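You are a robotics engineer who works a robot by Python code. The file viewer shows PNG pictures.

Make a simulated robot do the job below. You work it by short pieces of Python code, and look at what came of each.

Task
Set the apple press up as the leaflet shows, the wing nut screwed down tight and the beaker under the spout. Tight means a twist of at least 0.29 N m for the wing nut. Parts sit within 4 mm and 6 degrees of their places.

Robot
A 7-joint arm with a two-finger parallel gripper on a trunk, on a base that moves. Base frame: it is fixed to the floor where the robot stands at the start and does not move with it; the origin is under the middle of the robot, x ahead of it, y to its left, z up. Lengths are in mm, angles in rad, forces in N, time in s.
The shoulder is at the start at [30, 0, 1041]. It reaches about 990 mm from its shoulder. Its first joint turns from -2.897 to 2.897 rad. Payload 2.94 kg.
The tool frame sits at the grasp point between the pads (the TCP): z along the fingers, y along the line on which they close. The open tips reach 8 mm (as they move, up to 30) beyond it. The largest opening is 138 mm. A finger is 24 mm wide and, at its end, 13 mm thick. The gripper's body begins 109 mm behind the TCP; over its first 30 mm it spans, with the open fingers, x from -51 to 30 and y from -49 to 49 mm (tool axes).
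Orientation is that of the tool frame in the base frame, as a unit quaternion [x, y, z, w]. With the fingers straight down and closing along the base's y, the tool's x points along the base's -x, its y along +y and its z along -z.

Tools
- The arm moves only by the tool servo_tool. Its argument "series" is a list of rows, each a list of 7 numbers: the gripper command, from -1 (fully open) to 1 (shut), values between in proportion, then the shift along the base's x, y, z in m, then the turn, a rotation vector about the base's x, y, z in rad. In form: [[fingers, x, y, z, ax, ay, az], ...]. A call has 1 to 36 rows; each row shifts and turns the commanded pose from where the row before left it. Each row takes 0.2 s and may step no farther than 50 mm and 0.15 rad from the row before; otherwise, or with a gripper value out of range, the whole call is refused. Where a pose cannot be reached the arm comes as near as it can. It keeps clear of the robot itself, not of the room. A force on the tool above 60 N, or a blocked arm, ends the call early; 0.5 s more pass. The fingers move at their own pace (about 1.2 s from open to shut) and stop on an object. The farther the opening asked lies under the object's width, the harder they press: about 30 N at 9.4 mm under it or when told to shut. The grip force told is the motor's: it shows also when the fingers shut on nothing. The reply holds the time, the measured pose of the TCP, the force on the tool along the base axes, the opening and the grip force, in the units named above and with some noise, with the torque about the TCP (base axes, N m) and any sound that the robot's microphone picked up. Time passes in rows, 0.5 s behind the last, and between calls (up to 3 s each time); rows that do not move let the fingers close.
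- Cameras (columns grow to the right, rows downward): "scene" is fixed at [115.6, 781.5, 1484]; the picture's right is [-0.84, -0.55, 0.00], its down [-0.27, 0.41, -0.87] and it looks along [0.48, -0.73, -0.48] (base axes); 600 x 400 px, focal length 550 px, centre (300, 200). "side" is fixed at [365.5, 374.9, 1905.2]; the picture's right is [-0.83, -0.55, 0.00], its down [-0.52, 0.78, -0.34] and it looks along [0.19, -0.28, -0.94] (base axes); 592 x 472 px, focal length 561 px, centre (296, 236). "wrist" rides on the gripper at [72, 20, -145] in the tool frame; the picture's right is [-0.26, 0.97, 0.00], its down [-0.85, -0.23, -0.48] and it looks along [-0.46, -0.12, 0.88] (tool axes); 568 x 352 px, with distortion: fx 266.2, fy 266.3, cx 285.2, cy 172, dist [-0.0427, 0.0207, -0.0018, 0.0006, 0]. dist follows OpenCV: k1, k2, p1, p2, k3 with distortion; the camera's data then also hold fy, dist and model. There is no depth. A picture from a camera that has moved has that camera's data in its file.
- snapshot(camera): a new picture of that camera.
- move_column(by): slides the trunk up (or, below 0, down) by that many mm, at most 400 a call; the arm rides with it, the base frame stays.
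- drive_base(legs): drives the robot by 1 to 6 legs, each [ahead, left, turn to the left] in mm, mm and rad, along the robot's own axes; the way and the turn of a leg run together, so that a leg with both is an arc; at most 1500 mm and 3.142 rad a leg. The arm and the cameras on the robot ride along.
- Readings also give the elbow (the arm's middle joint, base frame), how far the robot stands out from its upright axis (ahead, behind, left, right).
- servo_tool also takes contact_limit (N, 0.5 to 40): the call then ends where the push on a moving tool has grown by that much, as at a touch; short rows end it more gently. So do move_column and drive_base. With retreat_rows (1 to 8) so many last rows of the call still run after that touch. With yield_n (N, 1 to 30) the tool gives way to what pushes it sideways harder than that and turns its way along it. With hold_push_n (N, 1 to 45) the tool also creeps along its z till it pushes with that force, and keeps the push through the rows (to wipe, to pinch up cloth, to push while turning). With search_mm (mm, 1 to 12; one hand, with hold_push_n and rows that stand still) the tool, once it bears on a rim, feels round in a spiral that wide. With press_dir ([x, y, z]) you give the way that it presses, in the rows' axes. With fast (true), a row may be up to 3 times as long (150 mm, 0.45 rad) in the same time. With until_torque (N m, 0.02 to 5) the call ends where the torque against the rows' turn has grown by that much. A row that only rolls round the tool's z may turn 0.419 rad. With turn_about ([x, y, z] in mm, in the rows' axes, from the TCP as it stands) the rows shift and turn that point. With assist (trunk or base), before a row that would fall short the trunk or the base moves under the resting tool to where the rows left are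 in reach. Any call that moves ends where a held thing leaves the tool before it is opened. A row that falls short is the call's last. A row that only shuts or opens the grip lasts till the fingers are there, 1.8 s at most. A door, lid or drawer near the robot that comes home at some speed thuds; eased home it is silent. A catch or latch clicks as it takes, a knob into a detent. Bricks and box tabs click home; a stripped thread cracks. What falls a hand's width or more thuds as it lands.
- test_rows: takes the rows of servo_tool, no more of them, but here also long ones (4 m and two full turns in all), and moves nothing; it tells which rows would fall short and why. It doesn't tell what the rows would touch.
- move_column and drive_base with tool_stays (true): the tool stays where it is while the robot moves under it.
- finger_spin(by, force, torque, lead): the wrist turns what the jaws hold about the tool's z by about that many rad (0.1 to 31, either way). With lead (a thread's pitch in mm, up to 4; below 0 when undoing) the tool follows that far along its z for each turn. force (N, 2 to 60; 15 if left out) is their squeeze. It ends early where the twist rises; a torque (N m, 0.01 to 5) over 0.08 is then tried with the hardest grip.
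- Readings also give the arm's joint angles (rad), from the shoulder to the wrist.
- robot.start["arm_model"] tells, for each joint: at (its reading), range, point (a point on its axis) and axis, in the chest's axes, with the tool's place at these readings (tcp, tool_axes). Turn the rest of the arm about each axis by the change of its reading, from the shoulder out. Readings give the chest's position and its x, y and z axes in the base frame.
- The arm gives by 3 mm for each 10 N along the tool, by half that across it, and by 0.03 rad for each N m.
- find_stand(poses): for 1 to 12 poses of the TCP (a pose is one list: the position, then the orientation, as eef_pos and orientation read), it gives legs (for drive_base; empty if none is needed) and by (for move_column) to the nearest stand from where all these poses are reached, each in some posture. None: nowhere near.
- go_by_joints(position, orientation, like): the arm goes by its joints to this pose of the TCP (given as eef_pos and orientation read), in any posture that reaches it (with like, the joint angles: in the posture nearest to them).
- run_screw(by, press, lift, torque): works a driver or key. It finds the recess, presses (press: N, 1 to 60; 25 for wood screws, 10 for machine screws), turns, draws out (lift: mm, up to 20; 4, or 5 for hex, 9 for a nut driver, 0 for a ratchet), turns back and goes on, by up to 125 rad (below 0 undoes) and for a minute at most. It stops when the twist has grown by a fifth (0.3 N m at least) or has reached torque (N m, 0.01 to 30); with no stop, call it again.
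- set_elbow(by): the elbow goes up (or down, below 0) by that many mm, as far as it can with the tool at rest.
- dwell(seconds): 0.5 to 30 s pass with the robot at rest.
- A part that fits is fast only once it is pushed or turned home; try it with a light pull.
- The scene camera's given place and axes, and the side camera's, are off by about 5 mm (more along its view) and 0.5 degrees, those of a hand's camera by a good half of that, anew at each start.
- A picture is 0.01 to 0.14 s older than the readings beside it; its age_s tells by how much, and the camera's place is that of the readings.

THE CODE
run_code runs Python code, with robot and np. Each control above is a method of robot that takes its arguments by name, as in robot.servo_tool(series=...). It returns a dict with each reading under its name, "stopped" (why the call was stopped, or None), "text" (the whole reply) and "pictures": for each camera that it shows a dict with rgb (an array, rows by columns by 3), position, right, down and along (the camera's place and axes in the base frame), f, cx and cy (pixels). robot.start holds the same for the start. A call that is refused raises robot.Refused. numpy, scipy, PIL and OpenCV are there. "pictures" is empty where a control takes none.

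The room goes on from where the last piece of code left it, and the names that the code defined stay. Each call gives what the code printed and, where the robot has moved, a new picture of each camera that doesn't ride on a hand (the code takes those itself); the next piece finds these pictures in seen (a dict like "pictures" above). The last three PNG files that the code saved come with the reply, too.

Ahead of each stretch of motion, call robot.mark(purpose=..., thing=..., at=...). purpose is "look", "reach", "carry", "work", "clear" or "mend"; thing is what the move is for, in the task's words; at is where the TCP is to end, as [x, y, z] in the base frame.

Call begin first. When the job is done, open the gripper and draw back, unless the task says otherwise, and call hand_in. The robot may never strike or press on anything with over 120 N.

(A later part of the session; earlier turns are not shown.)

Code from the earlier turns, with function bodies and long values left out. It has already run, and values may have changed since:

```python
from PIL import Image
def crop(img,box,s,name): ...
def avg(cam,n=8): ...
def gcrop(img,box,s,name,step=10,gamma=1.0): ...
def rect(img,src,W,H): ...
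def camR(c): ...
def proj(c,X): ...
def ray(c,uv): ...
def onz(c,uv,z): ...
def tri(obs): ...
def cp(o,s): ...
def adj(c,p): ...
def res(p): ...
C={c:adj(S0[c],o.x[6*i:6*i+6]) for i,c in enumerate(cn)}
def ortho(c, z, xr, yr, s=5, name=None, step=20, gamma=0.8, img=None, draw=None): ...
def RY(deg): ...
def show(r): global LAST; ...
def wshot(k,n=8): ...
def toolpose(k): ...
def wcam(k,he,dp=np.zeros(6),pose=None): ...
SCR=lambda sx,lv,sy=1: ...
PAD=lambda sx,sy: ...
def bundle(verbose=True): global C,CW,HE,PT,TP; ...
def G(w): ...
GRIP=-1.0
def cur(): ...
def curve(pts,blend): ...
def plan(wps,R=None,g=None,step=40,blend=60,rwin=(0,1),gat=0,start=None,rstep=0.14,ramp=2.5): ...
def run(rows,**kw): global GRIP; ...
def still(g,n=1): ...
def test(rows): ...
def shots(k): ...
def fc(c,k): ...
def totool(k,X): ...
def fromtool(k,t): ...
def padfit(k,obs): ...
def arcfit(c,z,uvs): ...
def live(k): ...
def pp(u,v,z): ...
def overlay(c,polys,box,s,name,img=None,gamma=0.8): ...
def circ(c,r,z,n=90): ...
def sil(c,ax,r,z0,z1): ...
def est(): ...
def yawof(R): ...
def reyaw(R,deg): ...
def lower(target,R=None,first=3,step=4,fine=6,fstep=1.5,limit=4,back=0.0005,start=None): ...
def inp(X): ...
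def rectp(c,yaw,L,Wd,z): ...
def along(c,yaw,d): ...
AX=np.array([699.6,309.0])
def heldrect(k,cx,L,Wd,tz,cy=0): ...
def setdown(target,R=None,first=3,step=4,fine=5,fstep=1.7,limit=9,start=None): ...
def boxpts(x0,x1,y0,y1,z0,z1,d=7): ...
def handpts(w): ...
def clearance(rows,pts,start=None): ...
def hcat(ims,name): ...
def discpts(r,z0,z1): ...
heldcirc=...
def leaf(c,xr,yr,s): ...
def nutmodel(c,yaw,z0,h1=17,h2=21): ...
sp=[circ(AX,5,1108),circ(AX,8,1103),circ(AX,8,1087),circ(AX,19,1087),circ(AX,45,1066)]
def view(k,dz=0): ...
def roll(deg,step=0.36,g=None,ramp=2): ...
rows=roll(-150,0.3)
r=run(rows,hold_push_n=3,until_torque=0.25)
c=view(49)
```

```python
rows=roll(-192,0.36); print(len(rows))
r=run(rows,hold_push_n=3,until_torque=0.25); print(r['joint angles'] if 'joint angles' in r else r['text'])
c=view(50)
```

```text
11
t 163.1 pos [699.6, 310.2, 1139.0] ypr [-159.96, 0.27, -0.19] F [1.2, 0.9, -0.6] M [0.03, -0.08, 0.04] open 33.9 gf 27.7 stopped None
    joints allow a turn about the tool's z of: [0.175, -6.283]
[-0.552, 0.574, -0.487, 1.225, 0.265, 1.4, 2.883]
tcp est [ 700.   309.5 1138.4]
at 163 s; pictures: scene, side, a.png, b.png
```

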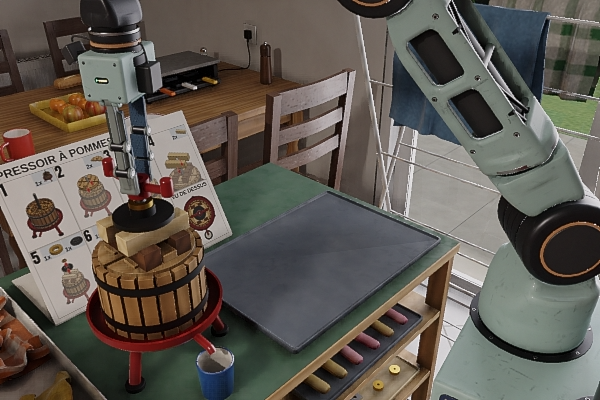

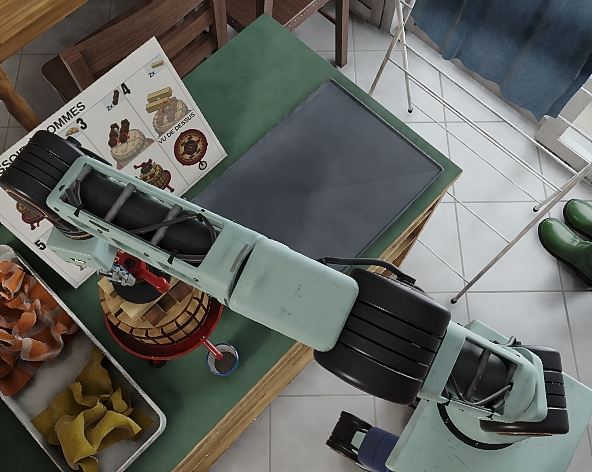

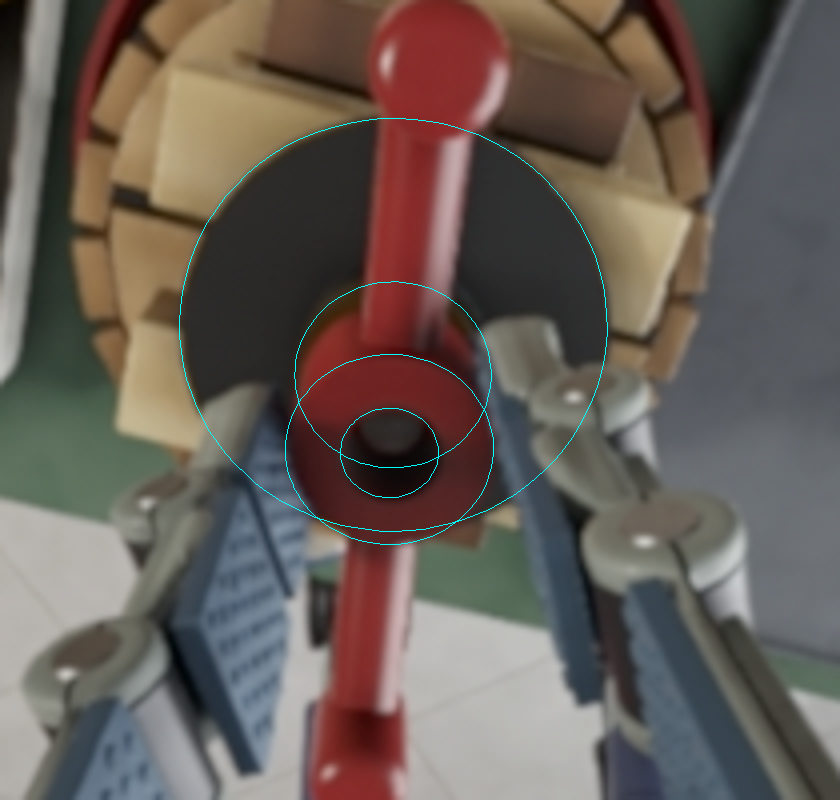

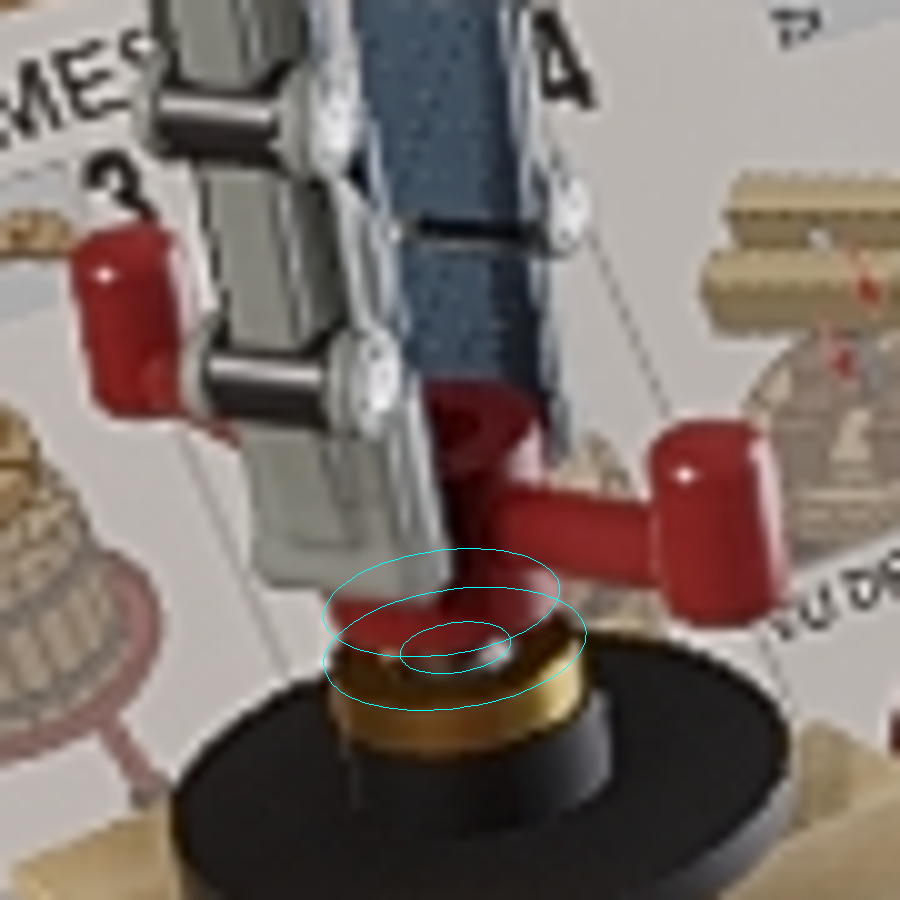

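```python
def rewind(deg,lift=22,down=22,w=44):
    g=G(w); tot=np.radians(deg)
    head=[[g,0,0,lift*.5/1000,0,0,0],[g,0,0,lift*.5/1000,0,0,0.06]]
    tail=[[g,0,0,-down*.35/1000,0,0,0.148],[g,0,0,-down*.4/1000,0,0,0.06],[g,0,0,-down*.25/1000,0,0,0]]
    rest=tot-0.06-0.208
    for n in range(3,40):
        v=np.ones(n); v[0]=.55; v[-1]=.75; d=v/v.sum()*rest
        if d.max()<=0.415: break
    return still(g)+head+[[g,0,0,0,0,0,float(a)] for a in d]+tail
z0=c['tcp'][2]-43.4; yn=yawof(c['Rt'])-20.2
rows=rewind(343); t=test(rows)
if 'every row' in t:
    robot.mark(purpose='reach',thing='wing nut',at=[700.,309.,float(c['tcp'][2])])
    r=run(rows); print(r['joint angles'])
    c=view(51)
    overlay(c,nutmodel(np.array([700,309.]),yn,z0,20,24),(150,20,450,300),3,'c.png')
```

```text
21 rows: every row is in reach
t 168.2 pos [700.6, 307.2, 1136.3] ypr [-177.02, -0.11, -0.0] F [0.8, 0.5, 0.1] M [-0.05, -0.05, 0.02] open 44.2 gf 0.1 stopped None
    joints allow a turn about the tool's z of: [6.283, -0.349]
[0.124, 0.606, 0.632, 1.225, -0.347, 1.417, -2.716]
tcp est [ 701.1  307.8 1136.8]
at 168 s; pictures: scene, side, a.png, b.png, c.png
```

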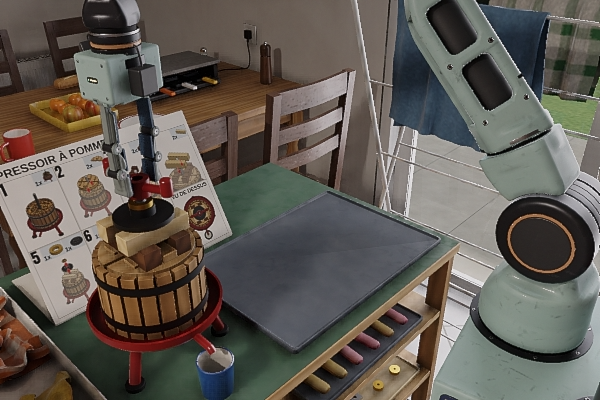

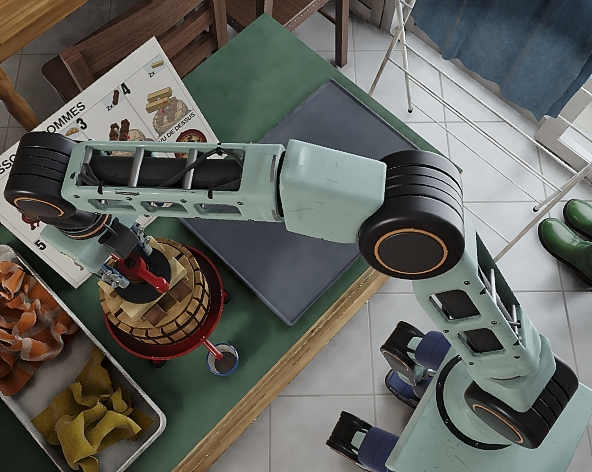

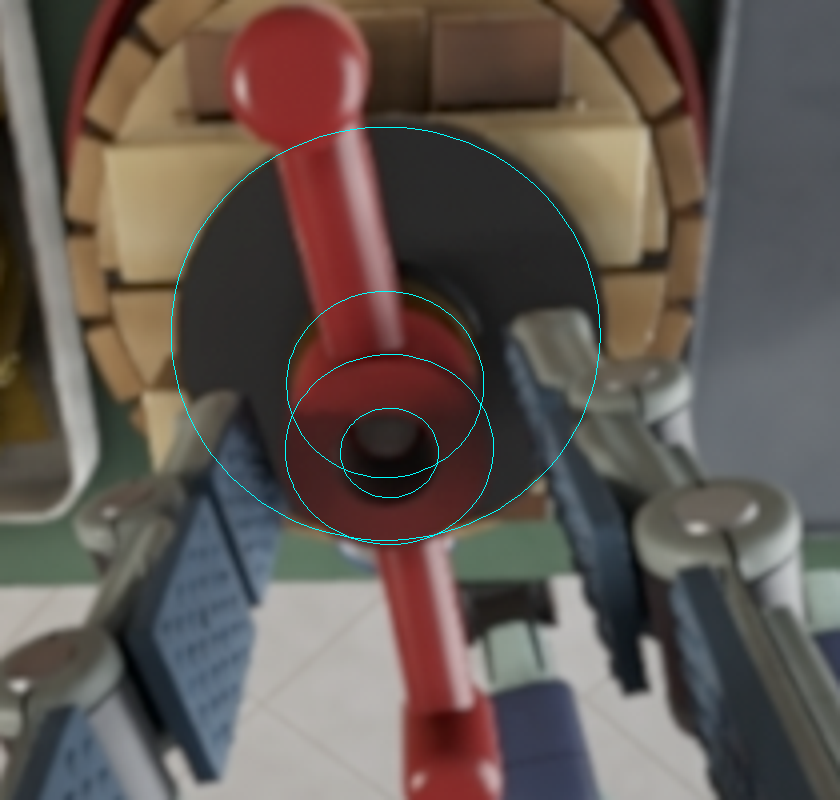

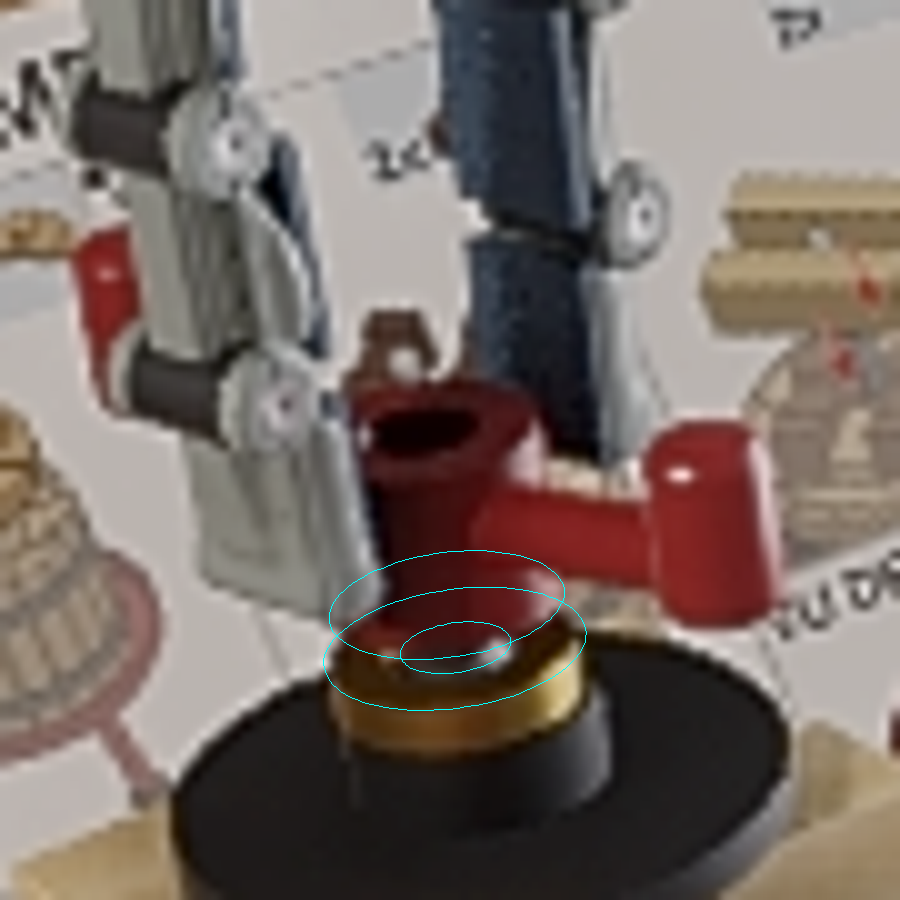

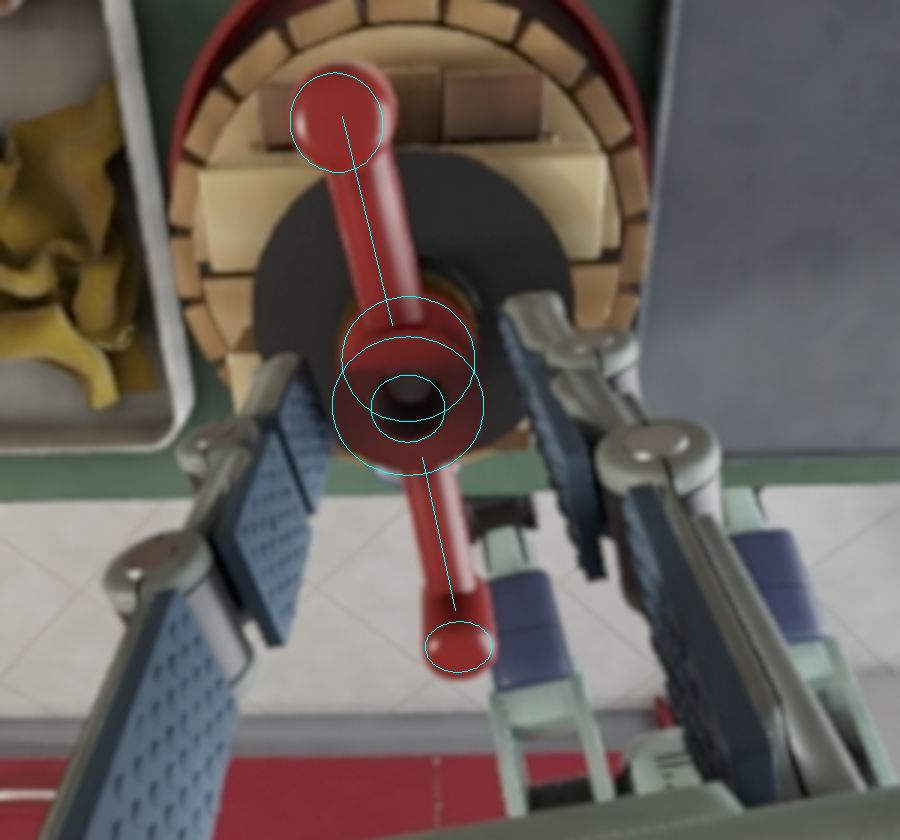

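```python
robot.mark(purpose='work',thing='wing nut',at=[700.,309.0,1133.])
off=c['tcp'][2]-z0; print('offset',off)
run([[G(38),-0.0002,0.0006,0,0,0,0]]+still(G(24)))
rows=roll(-343,0.38); print(len(rows))
r=run(rows,hold_push_n=2,until_torque=0.2); print(r['joint angles'])
c=view(52,off-43.4)
```

```text
offset 41.782404617613565
t 169.2 pos [699.8, 309.4, 1136.2] ypr [-177.02, 0.0, 0.0] F [-0.2, 0.5, -0.1] M [-0.01, 0.0, -0.02] open 32.8 gf 23.8 stopped None
    joints allow a turn about the tool's z of: [6.109, -0.349]
18
t 173.2 pos [700.1, 308.8, 1133.7] ypr [-160.08, 0.13, -0.09] F [1.3, 0.8, 2.2] M [0.0, 0.06, 0.02] open 32.4 gf 22.5 stopped None
    joints allow a turn about the tool's z of: [0.175, -6.283]
[-0.569, 0.583, -0.517, 1.236, 0.281, 1.393, 2.873]
tcp est [ 700.   308.9 1133.9]
at 173 s; pictures: scene, side, a.png, b.png
```

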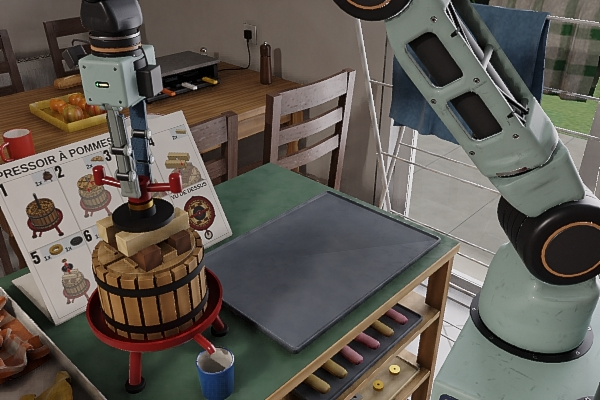

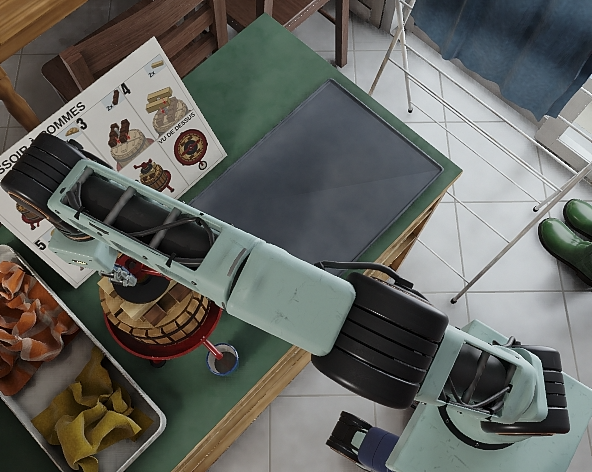

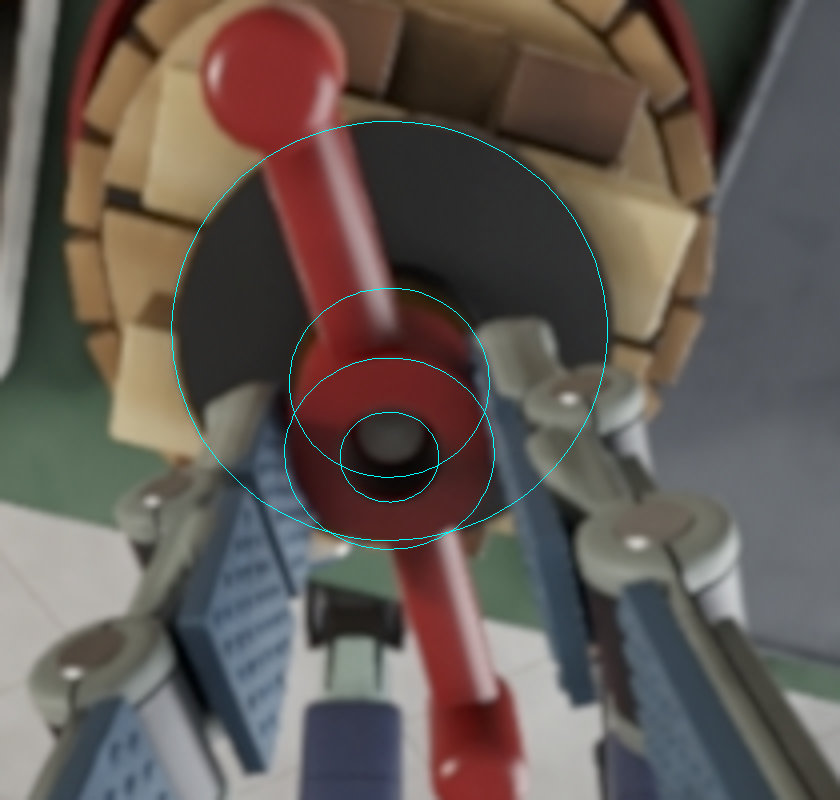

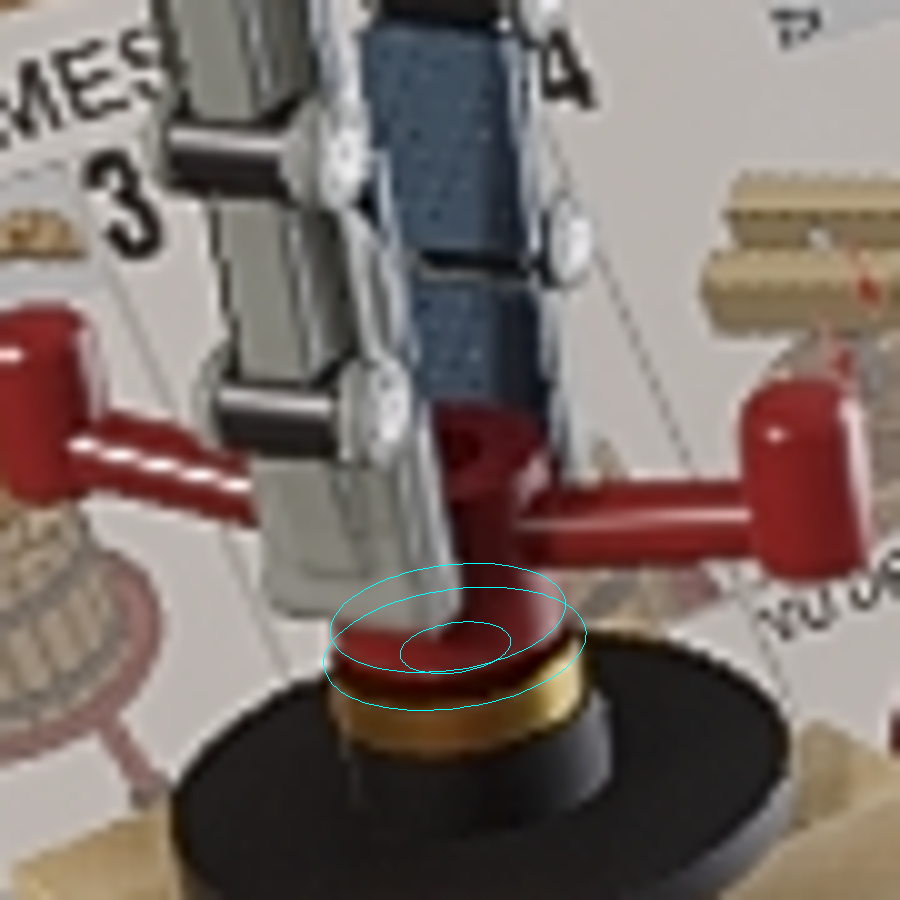

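```python
import cv2
def knob(k):
    im=C[k]['rgb'].astype(float); m=((im[...,0]>1.8*im[...,1])&(im[...,0]>1.8*im[...,2])&(im[...,0]>70)&(abs(im[...,1]-im[...,2])<12)).astype(np.uint8)
    m=cv2.morphologyEx(m,cv2.MORPH_CLOSE,np.ones((7,7),np.uint8)); m[95:]=0
    d=cv2.distanceTransform(m,cv2.DIST_L2,5); d=cv2.GaussianBlur(d,(0,0),1.5); y,x=np.unravel_index(d.argmax(),d.shape)
    return np.array([x,y],float)
for k,o in ((45,43.4),(50,43.4),(51,41.8),(52,42.3)):
    uv=knob(k); X=onz(C[k],uv,C[k]['tcp'][2]-o+36); t=totool(k,X); print(k,uv,t,np.degrees(np.arctan2(t[1],t[0])))
ims=[gcrop(fc('scene',k)['rgb'],(120,185,160,220),12,'x.png',step=5,gamma=0.6) for k in (48,50,51,52)]
o=Image.new('RGB',(960,840))
for i,im in enumerate(ims): o.paste(im,((i%2)*480,(i//2)*420))
o.save('a.png')
cs=fc('scene',52); print(proj(cs,np.array([[700,309,1087.],[700,309,1097.]])))
```

```text
45 [302.  57.] [54.9 22.8  7.4] 22.56573925364202
50 [ 0. 56.] [  97.7 -133.     8.4] -53.68563438370257
51 [264.  59.] [59.2  3.4  6. ] 3.249943996779169
52 [ 0. 59.] [  96.3 -132.6    6.9] -54.029945278142904
[[139.9 199.2]
 [138.9 193.3]]
at 173 s; pictures: x.png, a.png
```

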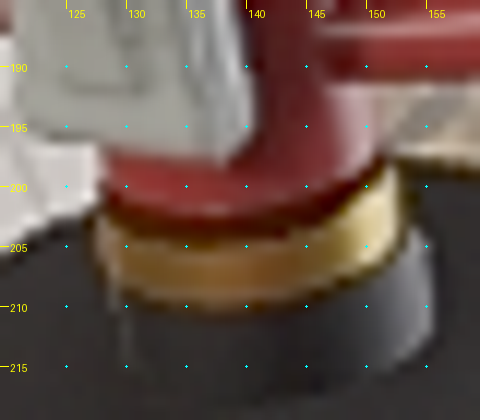

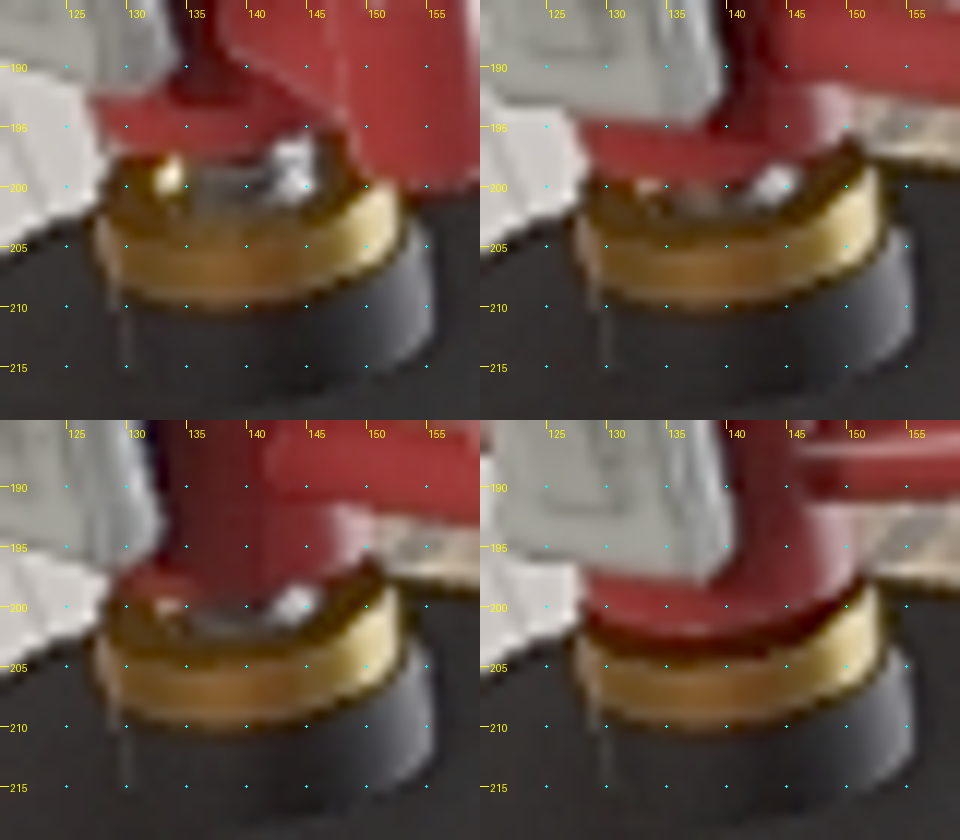

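```python
z0=1091.3; yn=yawof(c['Rt'])-0.4
rows=rewind(354,lift=23,down=21.5); t=test(rows)
if 'every row' in t:
    robot.mark(purpose='reach',thing='wing nut',at=[700.,309.,1134.])
    r=run(rows); print(r['joint angles'])
    c=view(53,-1)
    overlay(c,nutmodel(np.array([700,309.]),yn,z0,20,24),(150,20,450,300),3,'c.png')
```

```text
21 rows: every row is in reach
t 178.0 pos [700.5, 308.6, 1133.8] ypr [-166.22, 0.11, 0.01] F [0.1, 0.3, -0.7] M [0.01, 0.05, 0.0] open 44.3 gf 0.1 stopped None
    joints allow a turn about the tool's z of: [6.283, -0.175]
[0.136, 0.609, 0.651, 1.237, -0.36, 1.407, -2.897]
tcp est [ 700.   308.8 1133.7]
at 178 s; pictures: scene, side, a.png, b.png, c.png
```

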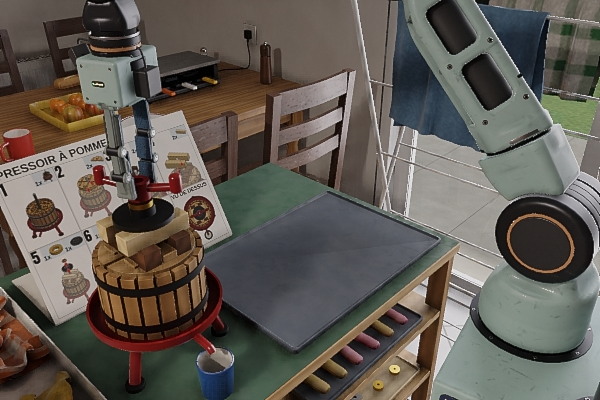

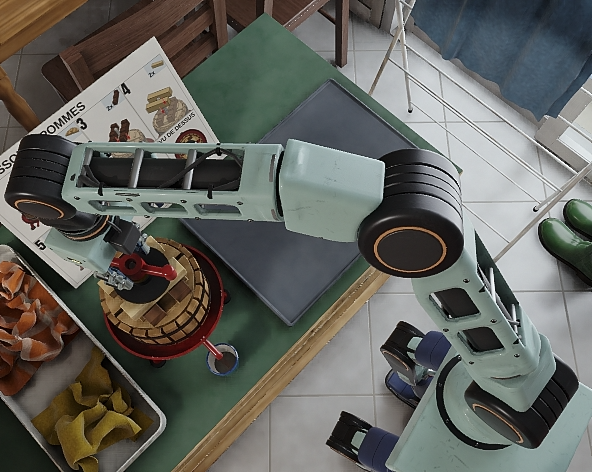

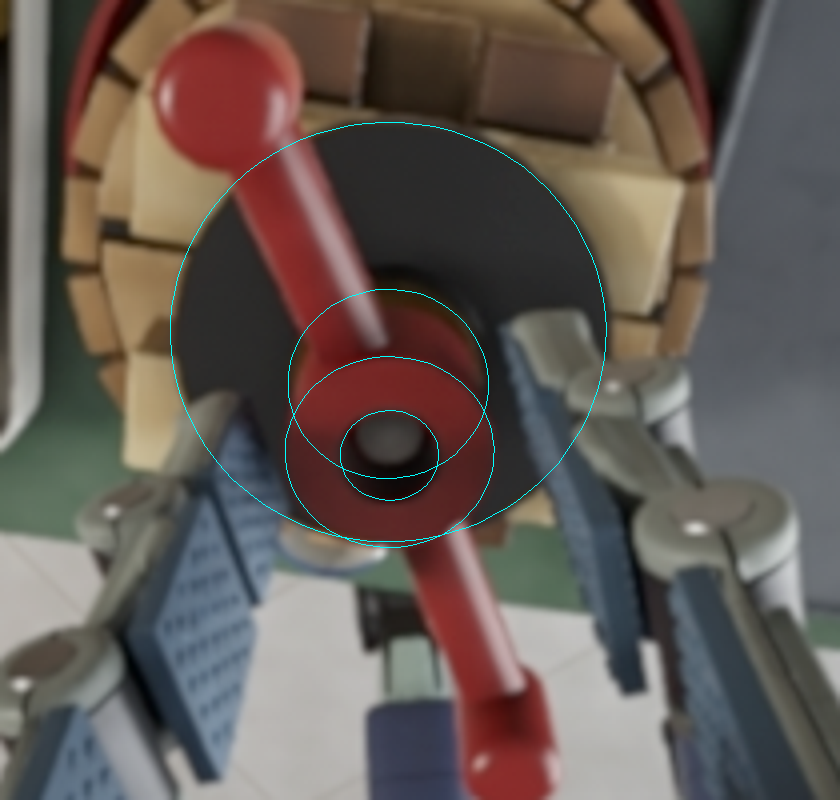

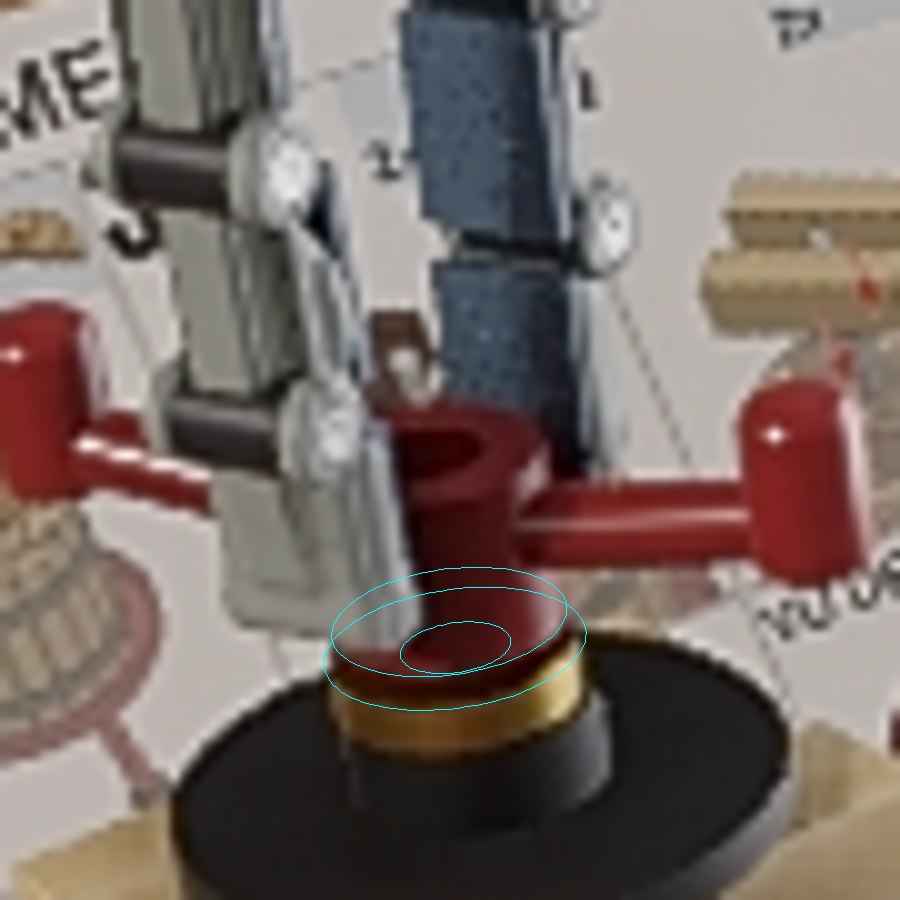

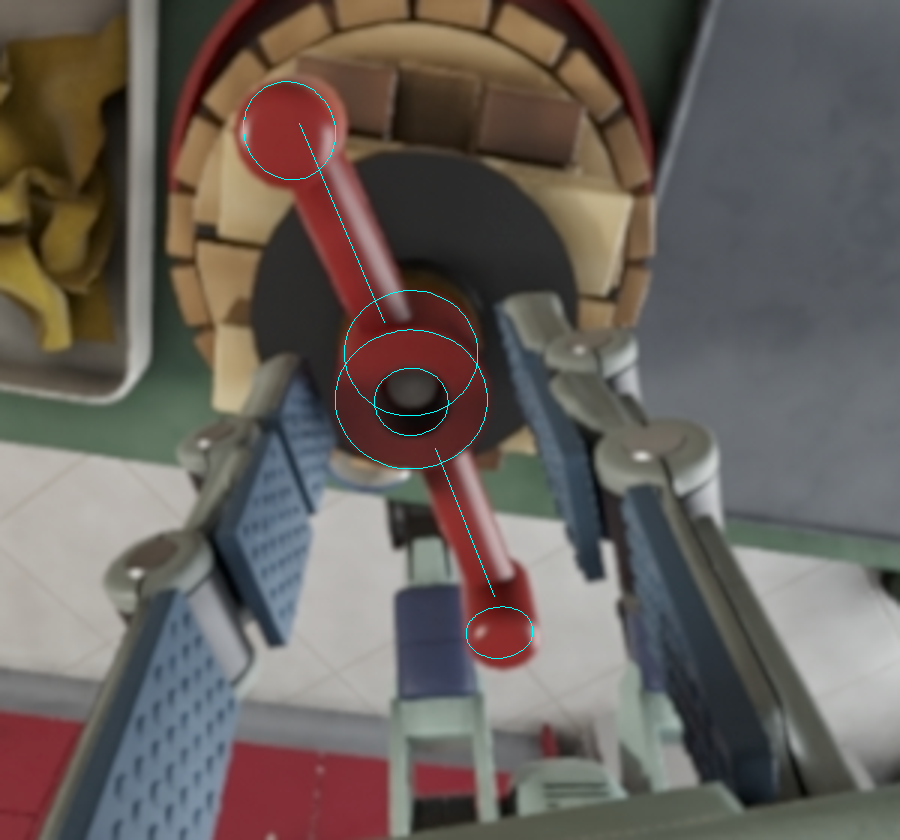

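```python
robot.mark(purpose='work',thing='wing nut',at=[700.,309.0,1130.])
run(still(G(21)))
d=[0.15,0.3,0.38,0.38,0.38,0.38,0.32,0.26,0.2,0.16]; rest=np.radians(356)-sum(d); d+=[rest/26]*26; print(rest/26)
rows=[[GRIP,0,0,0,0,0,-float(a)] for a in d]
r=run(rows,hold_push_n=2,until_torque=0.2); print(r['joint angles'])
c=view(54,-1)
```

```text
t 178.8 pos [700.1, 308.8, 1133.9] ypr [-166.11, 0.24, -0.09] F [-0.5, 0.8, -0.6] M [0.03, -0.01, 0.0] open 33.2 gf 30.0 stopped None
    mean force: [-0.16, 0.35, -0.18] | joints allow a turn about the tool's z of: [6.283, -0.175]
0.12705277450383895
t 186.5 pos [700.6, 309.2, 1129.8] ypr [-162.17, -0.19, -0.26] F [0.9, -0.8, 3.8] M [0.0, 0.02, 0.03] open 33.2 gf 29.9 stopped None
    joints allow a turn about the tool's z of: [0.175, -6.283]
[-0.583, 0.592, -0.543, 1.239, 0.298, 1.391, 2.897]
tcp est [ 700.7  309.1 1129.9]
at 187 s; pictures: scene, side, a.png, b.png
```

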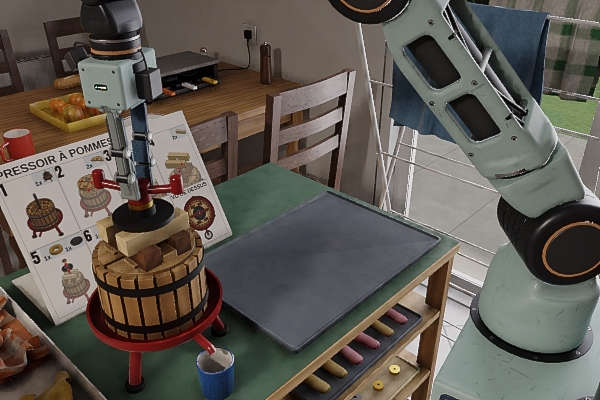

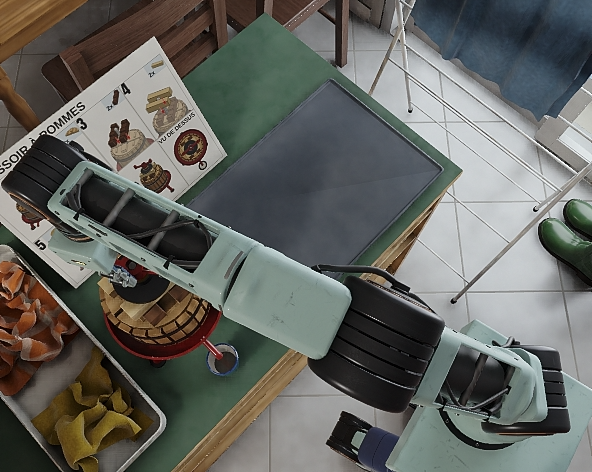

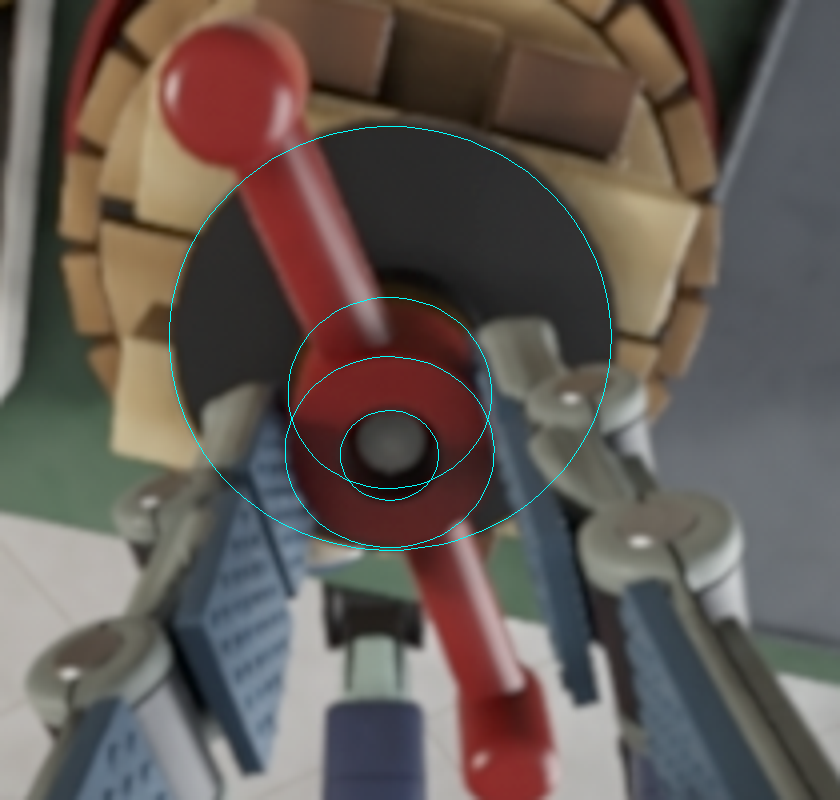

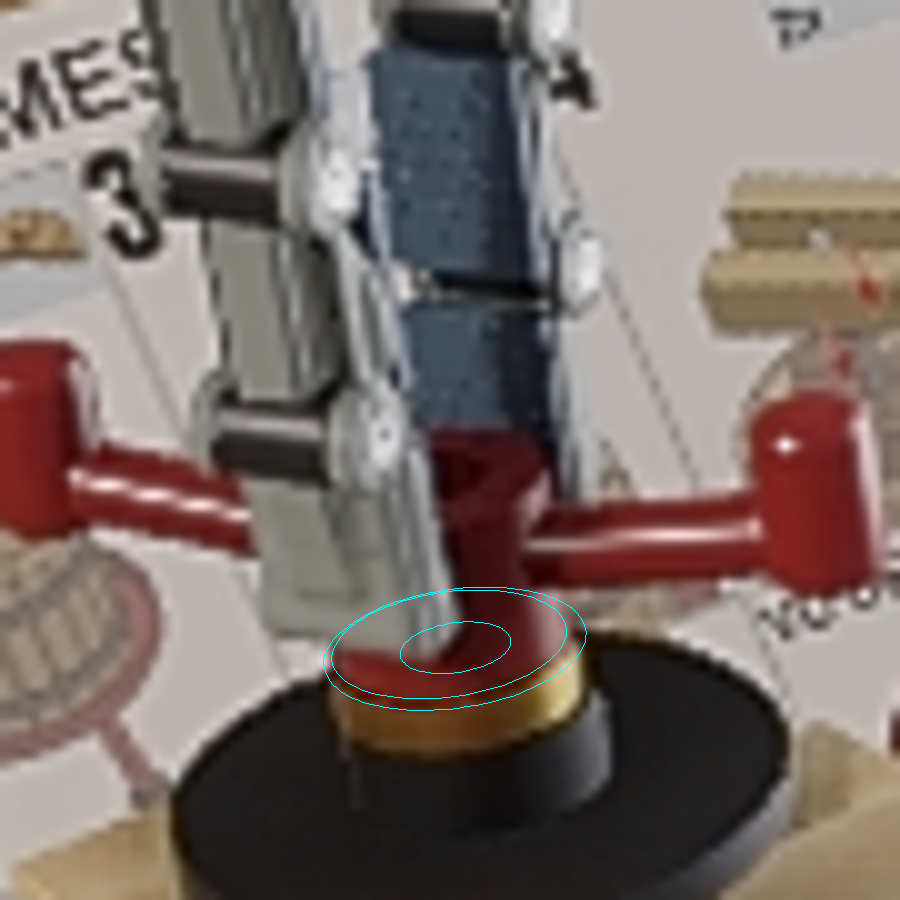

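```python
z0=1087.4; yn=yawof(c['Rt'])+4.7
rows=rewind(192,lift=23,down=21); t=test(rows)
if 'every row' in t:
    robot.mark(purpose='reach',thing='wing nut',at=[700.,309.,1130.])
    r=run(rows); print(r['joint angles'])
    c=view(55,-1)
    overlay(c,nutmodel(np.array([700,309.]),yn,z0,20,24),(150,20,450,300),3,'c.png')
```

```text
15 rows: every row is in reach
t 190.2 pos [699.7, 310.5, 1131.8] ypr [30.02, 0.17, -0.19] F [-0.1, 0.3, -0.1] M [-0.01, -0.02, -0.01] open 43.6 gf 0.0 stopped None
    joints allow a turn about the tool's z of: [3.491, -3.142]
[-0.201, 0.541, 0.094, 1.237, -0.054, 1.365, -0.227]
tcp est [ 700.4  310.  1131.7]
at 190 s; pictures: scene, side, a.png, b.png, c.png
```

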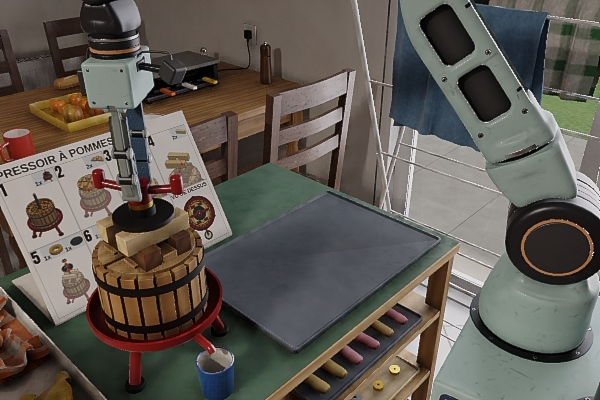

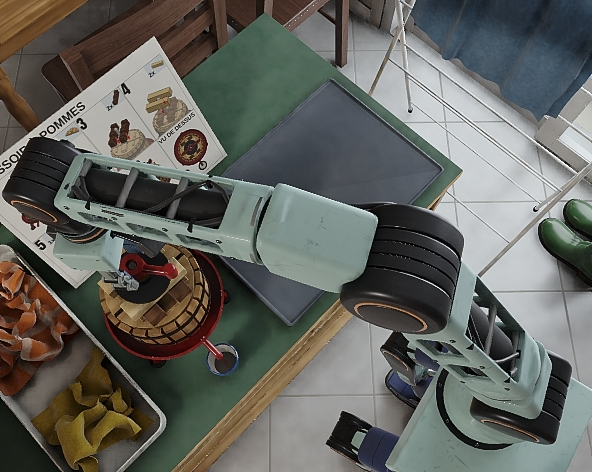

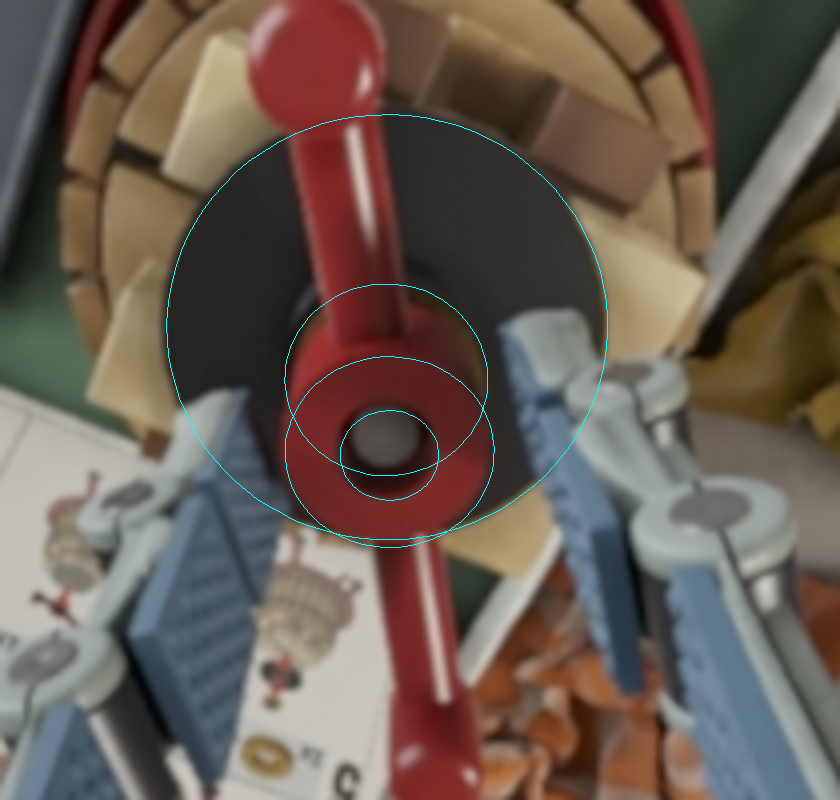

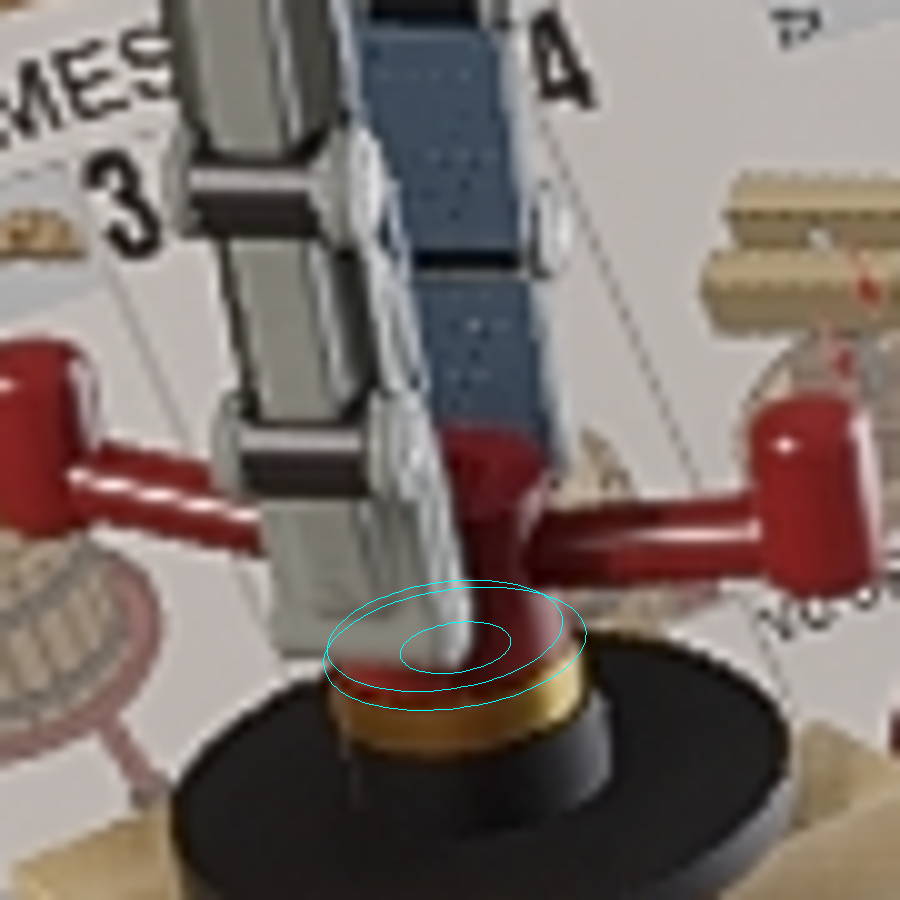

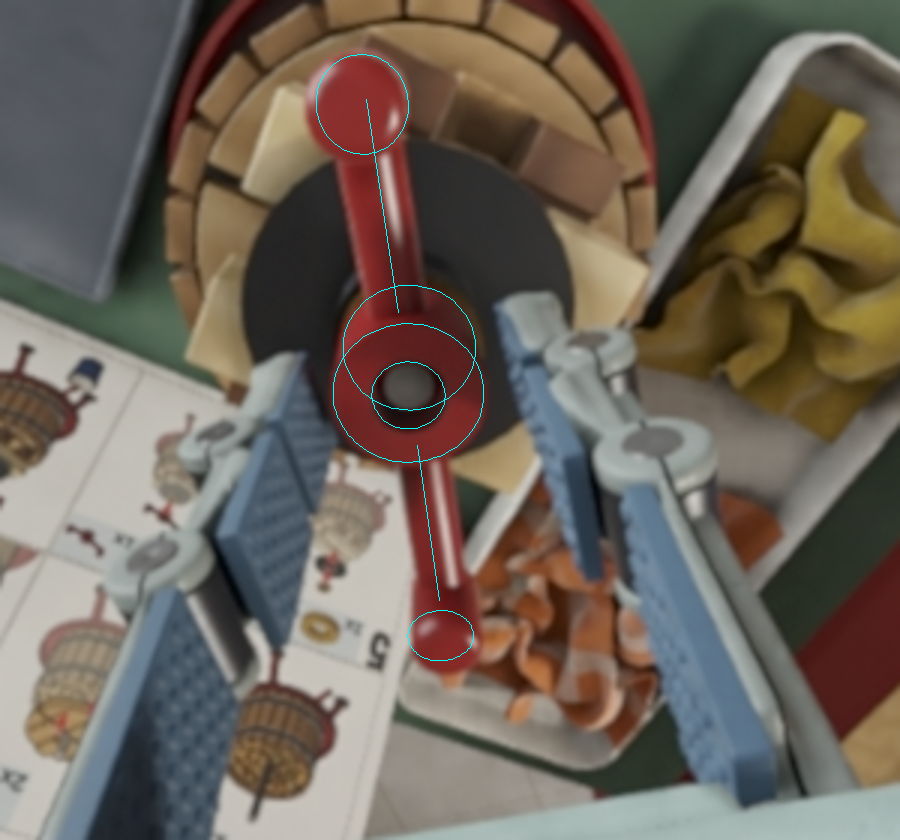

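```python
robot.mark(purpose='work',thing='wing nut',at=[700.,309.0,1130.])
run([[G(38),0,-0.0006,-0.001,0,0,0]]+still(G(21)))
rows=[[GRIP,0,0,0,0,0,-0.06]]*36
r=run(rows,hold_push_n=2,until_torque=0.33); print(r['joint angles'])
c=view(56,0)
```

```text
t 190.9 pos [699.3, 309.2, 1129.9] ypr [30.02, 0.17, -0.19] F [-0.4, -0.5, -0.2] M [-0.05, -0.11, 0.01] open 33.1 gf 29.4 stopped None
    joints allow a turn about the tool's z of: [3.491, -3.142]
t 196.0 pos [700.1, 307.8, 1130.0] ypr [-36.36, -0.11, 0.04] F [0.1, 0.7, 0.1] M [0.04, -0.04, -0.19] open 32.4 gf 30.3 stopped stopped in row 20: the torque grew by the amount asked; the commanded pose is now the measured one
    joints allow a turn about the tool's z of: [2.443, -4.189] | stopped in row 20: the torque grew by the amount asked; the commanded pose is now the measured one
[-0.333, 0.541, -0.122, 1.246, 0.065, 1.358, 0.852]
tcp est [ 700.3  307.5 1130.4]
at 196 s; pictures: scene, side, a.png, b.png
```

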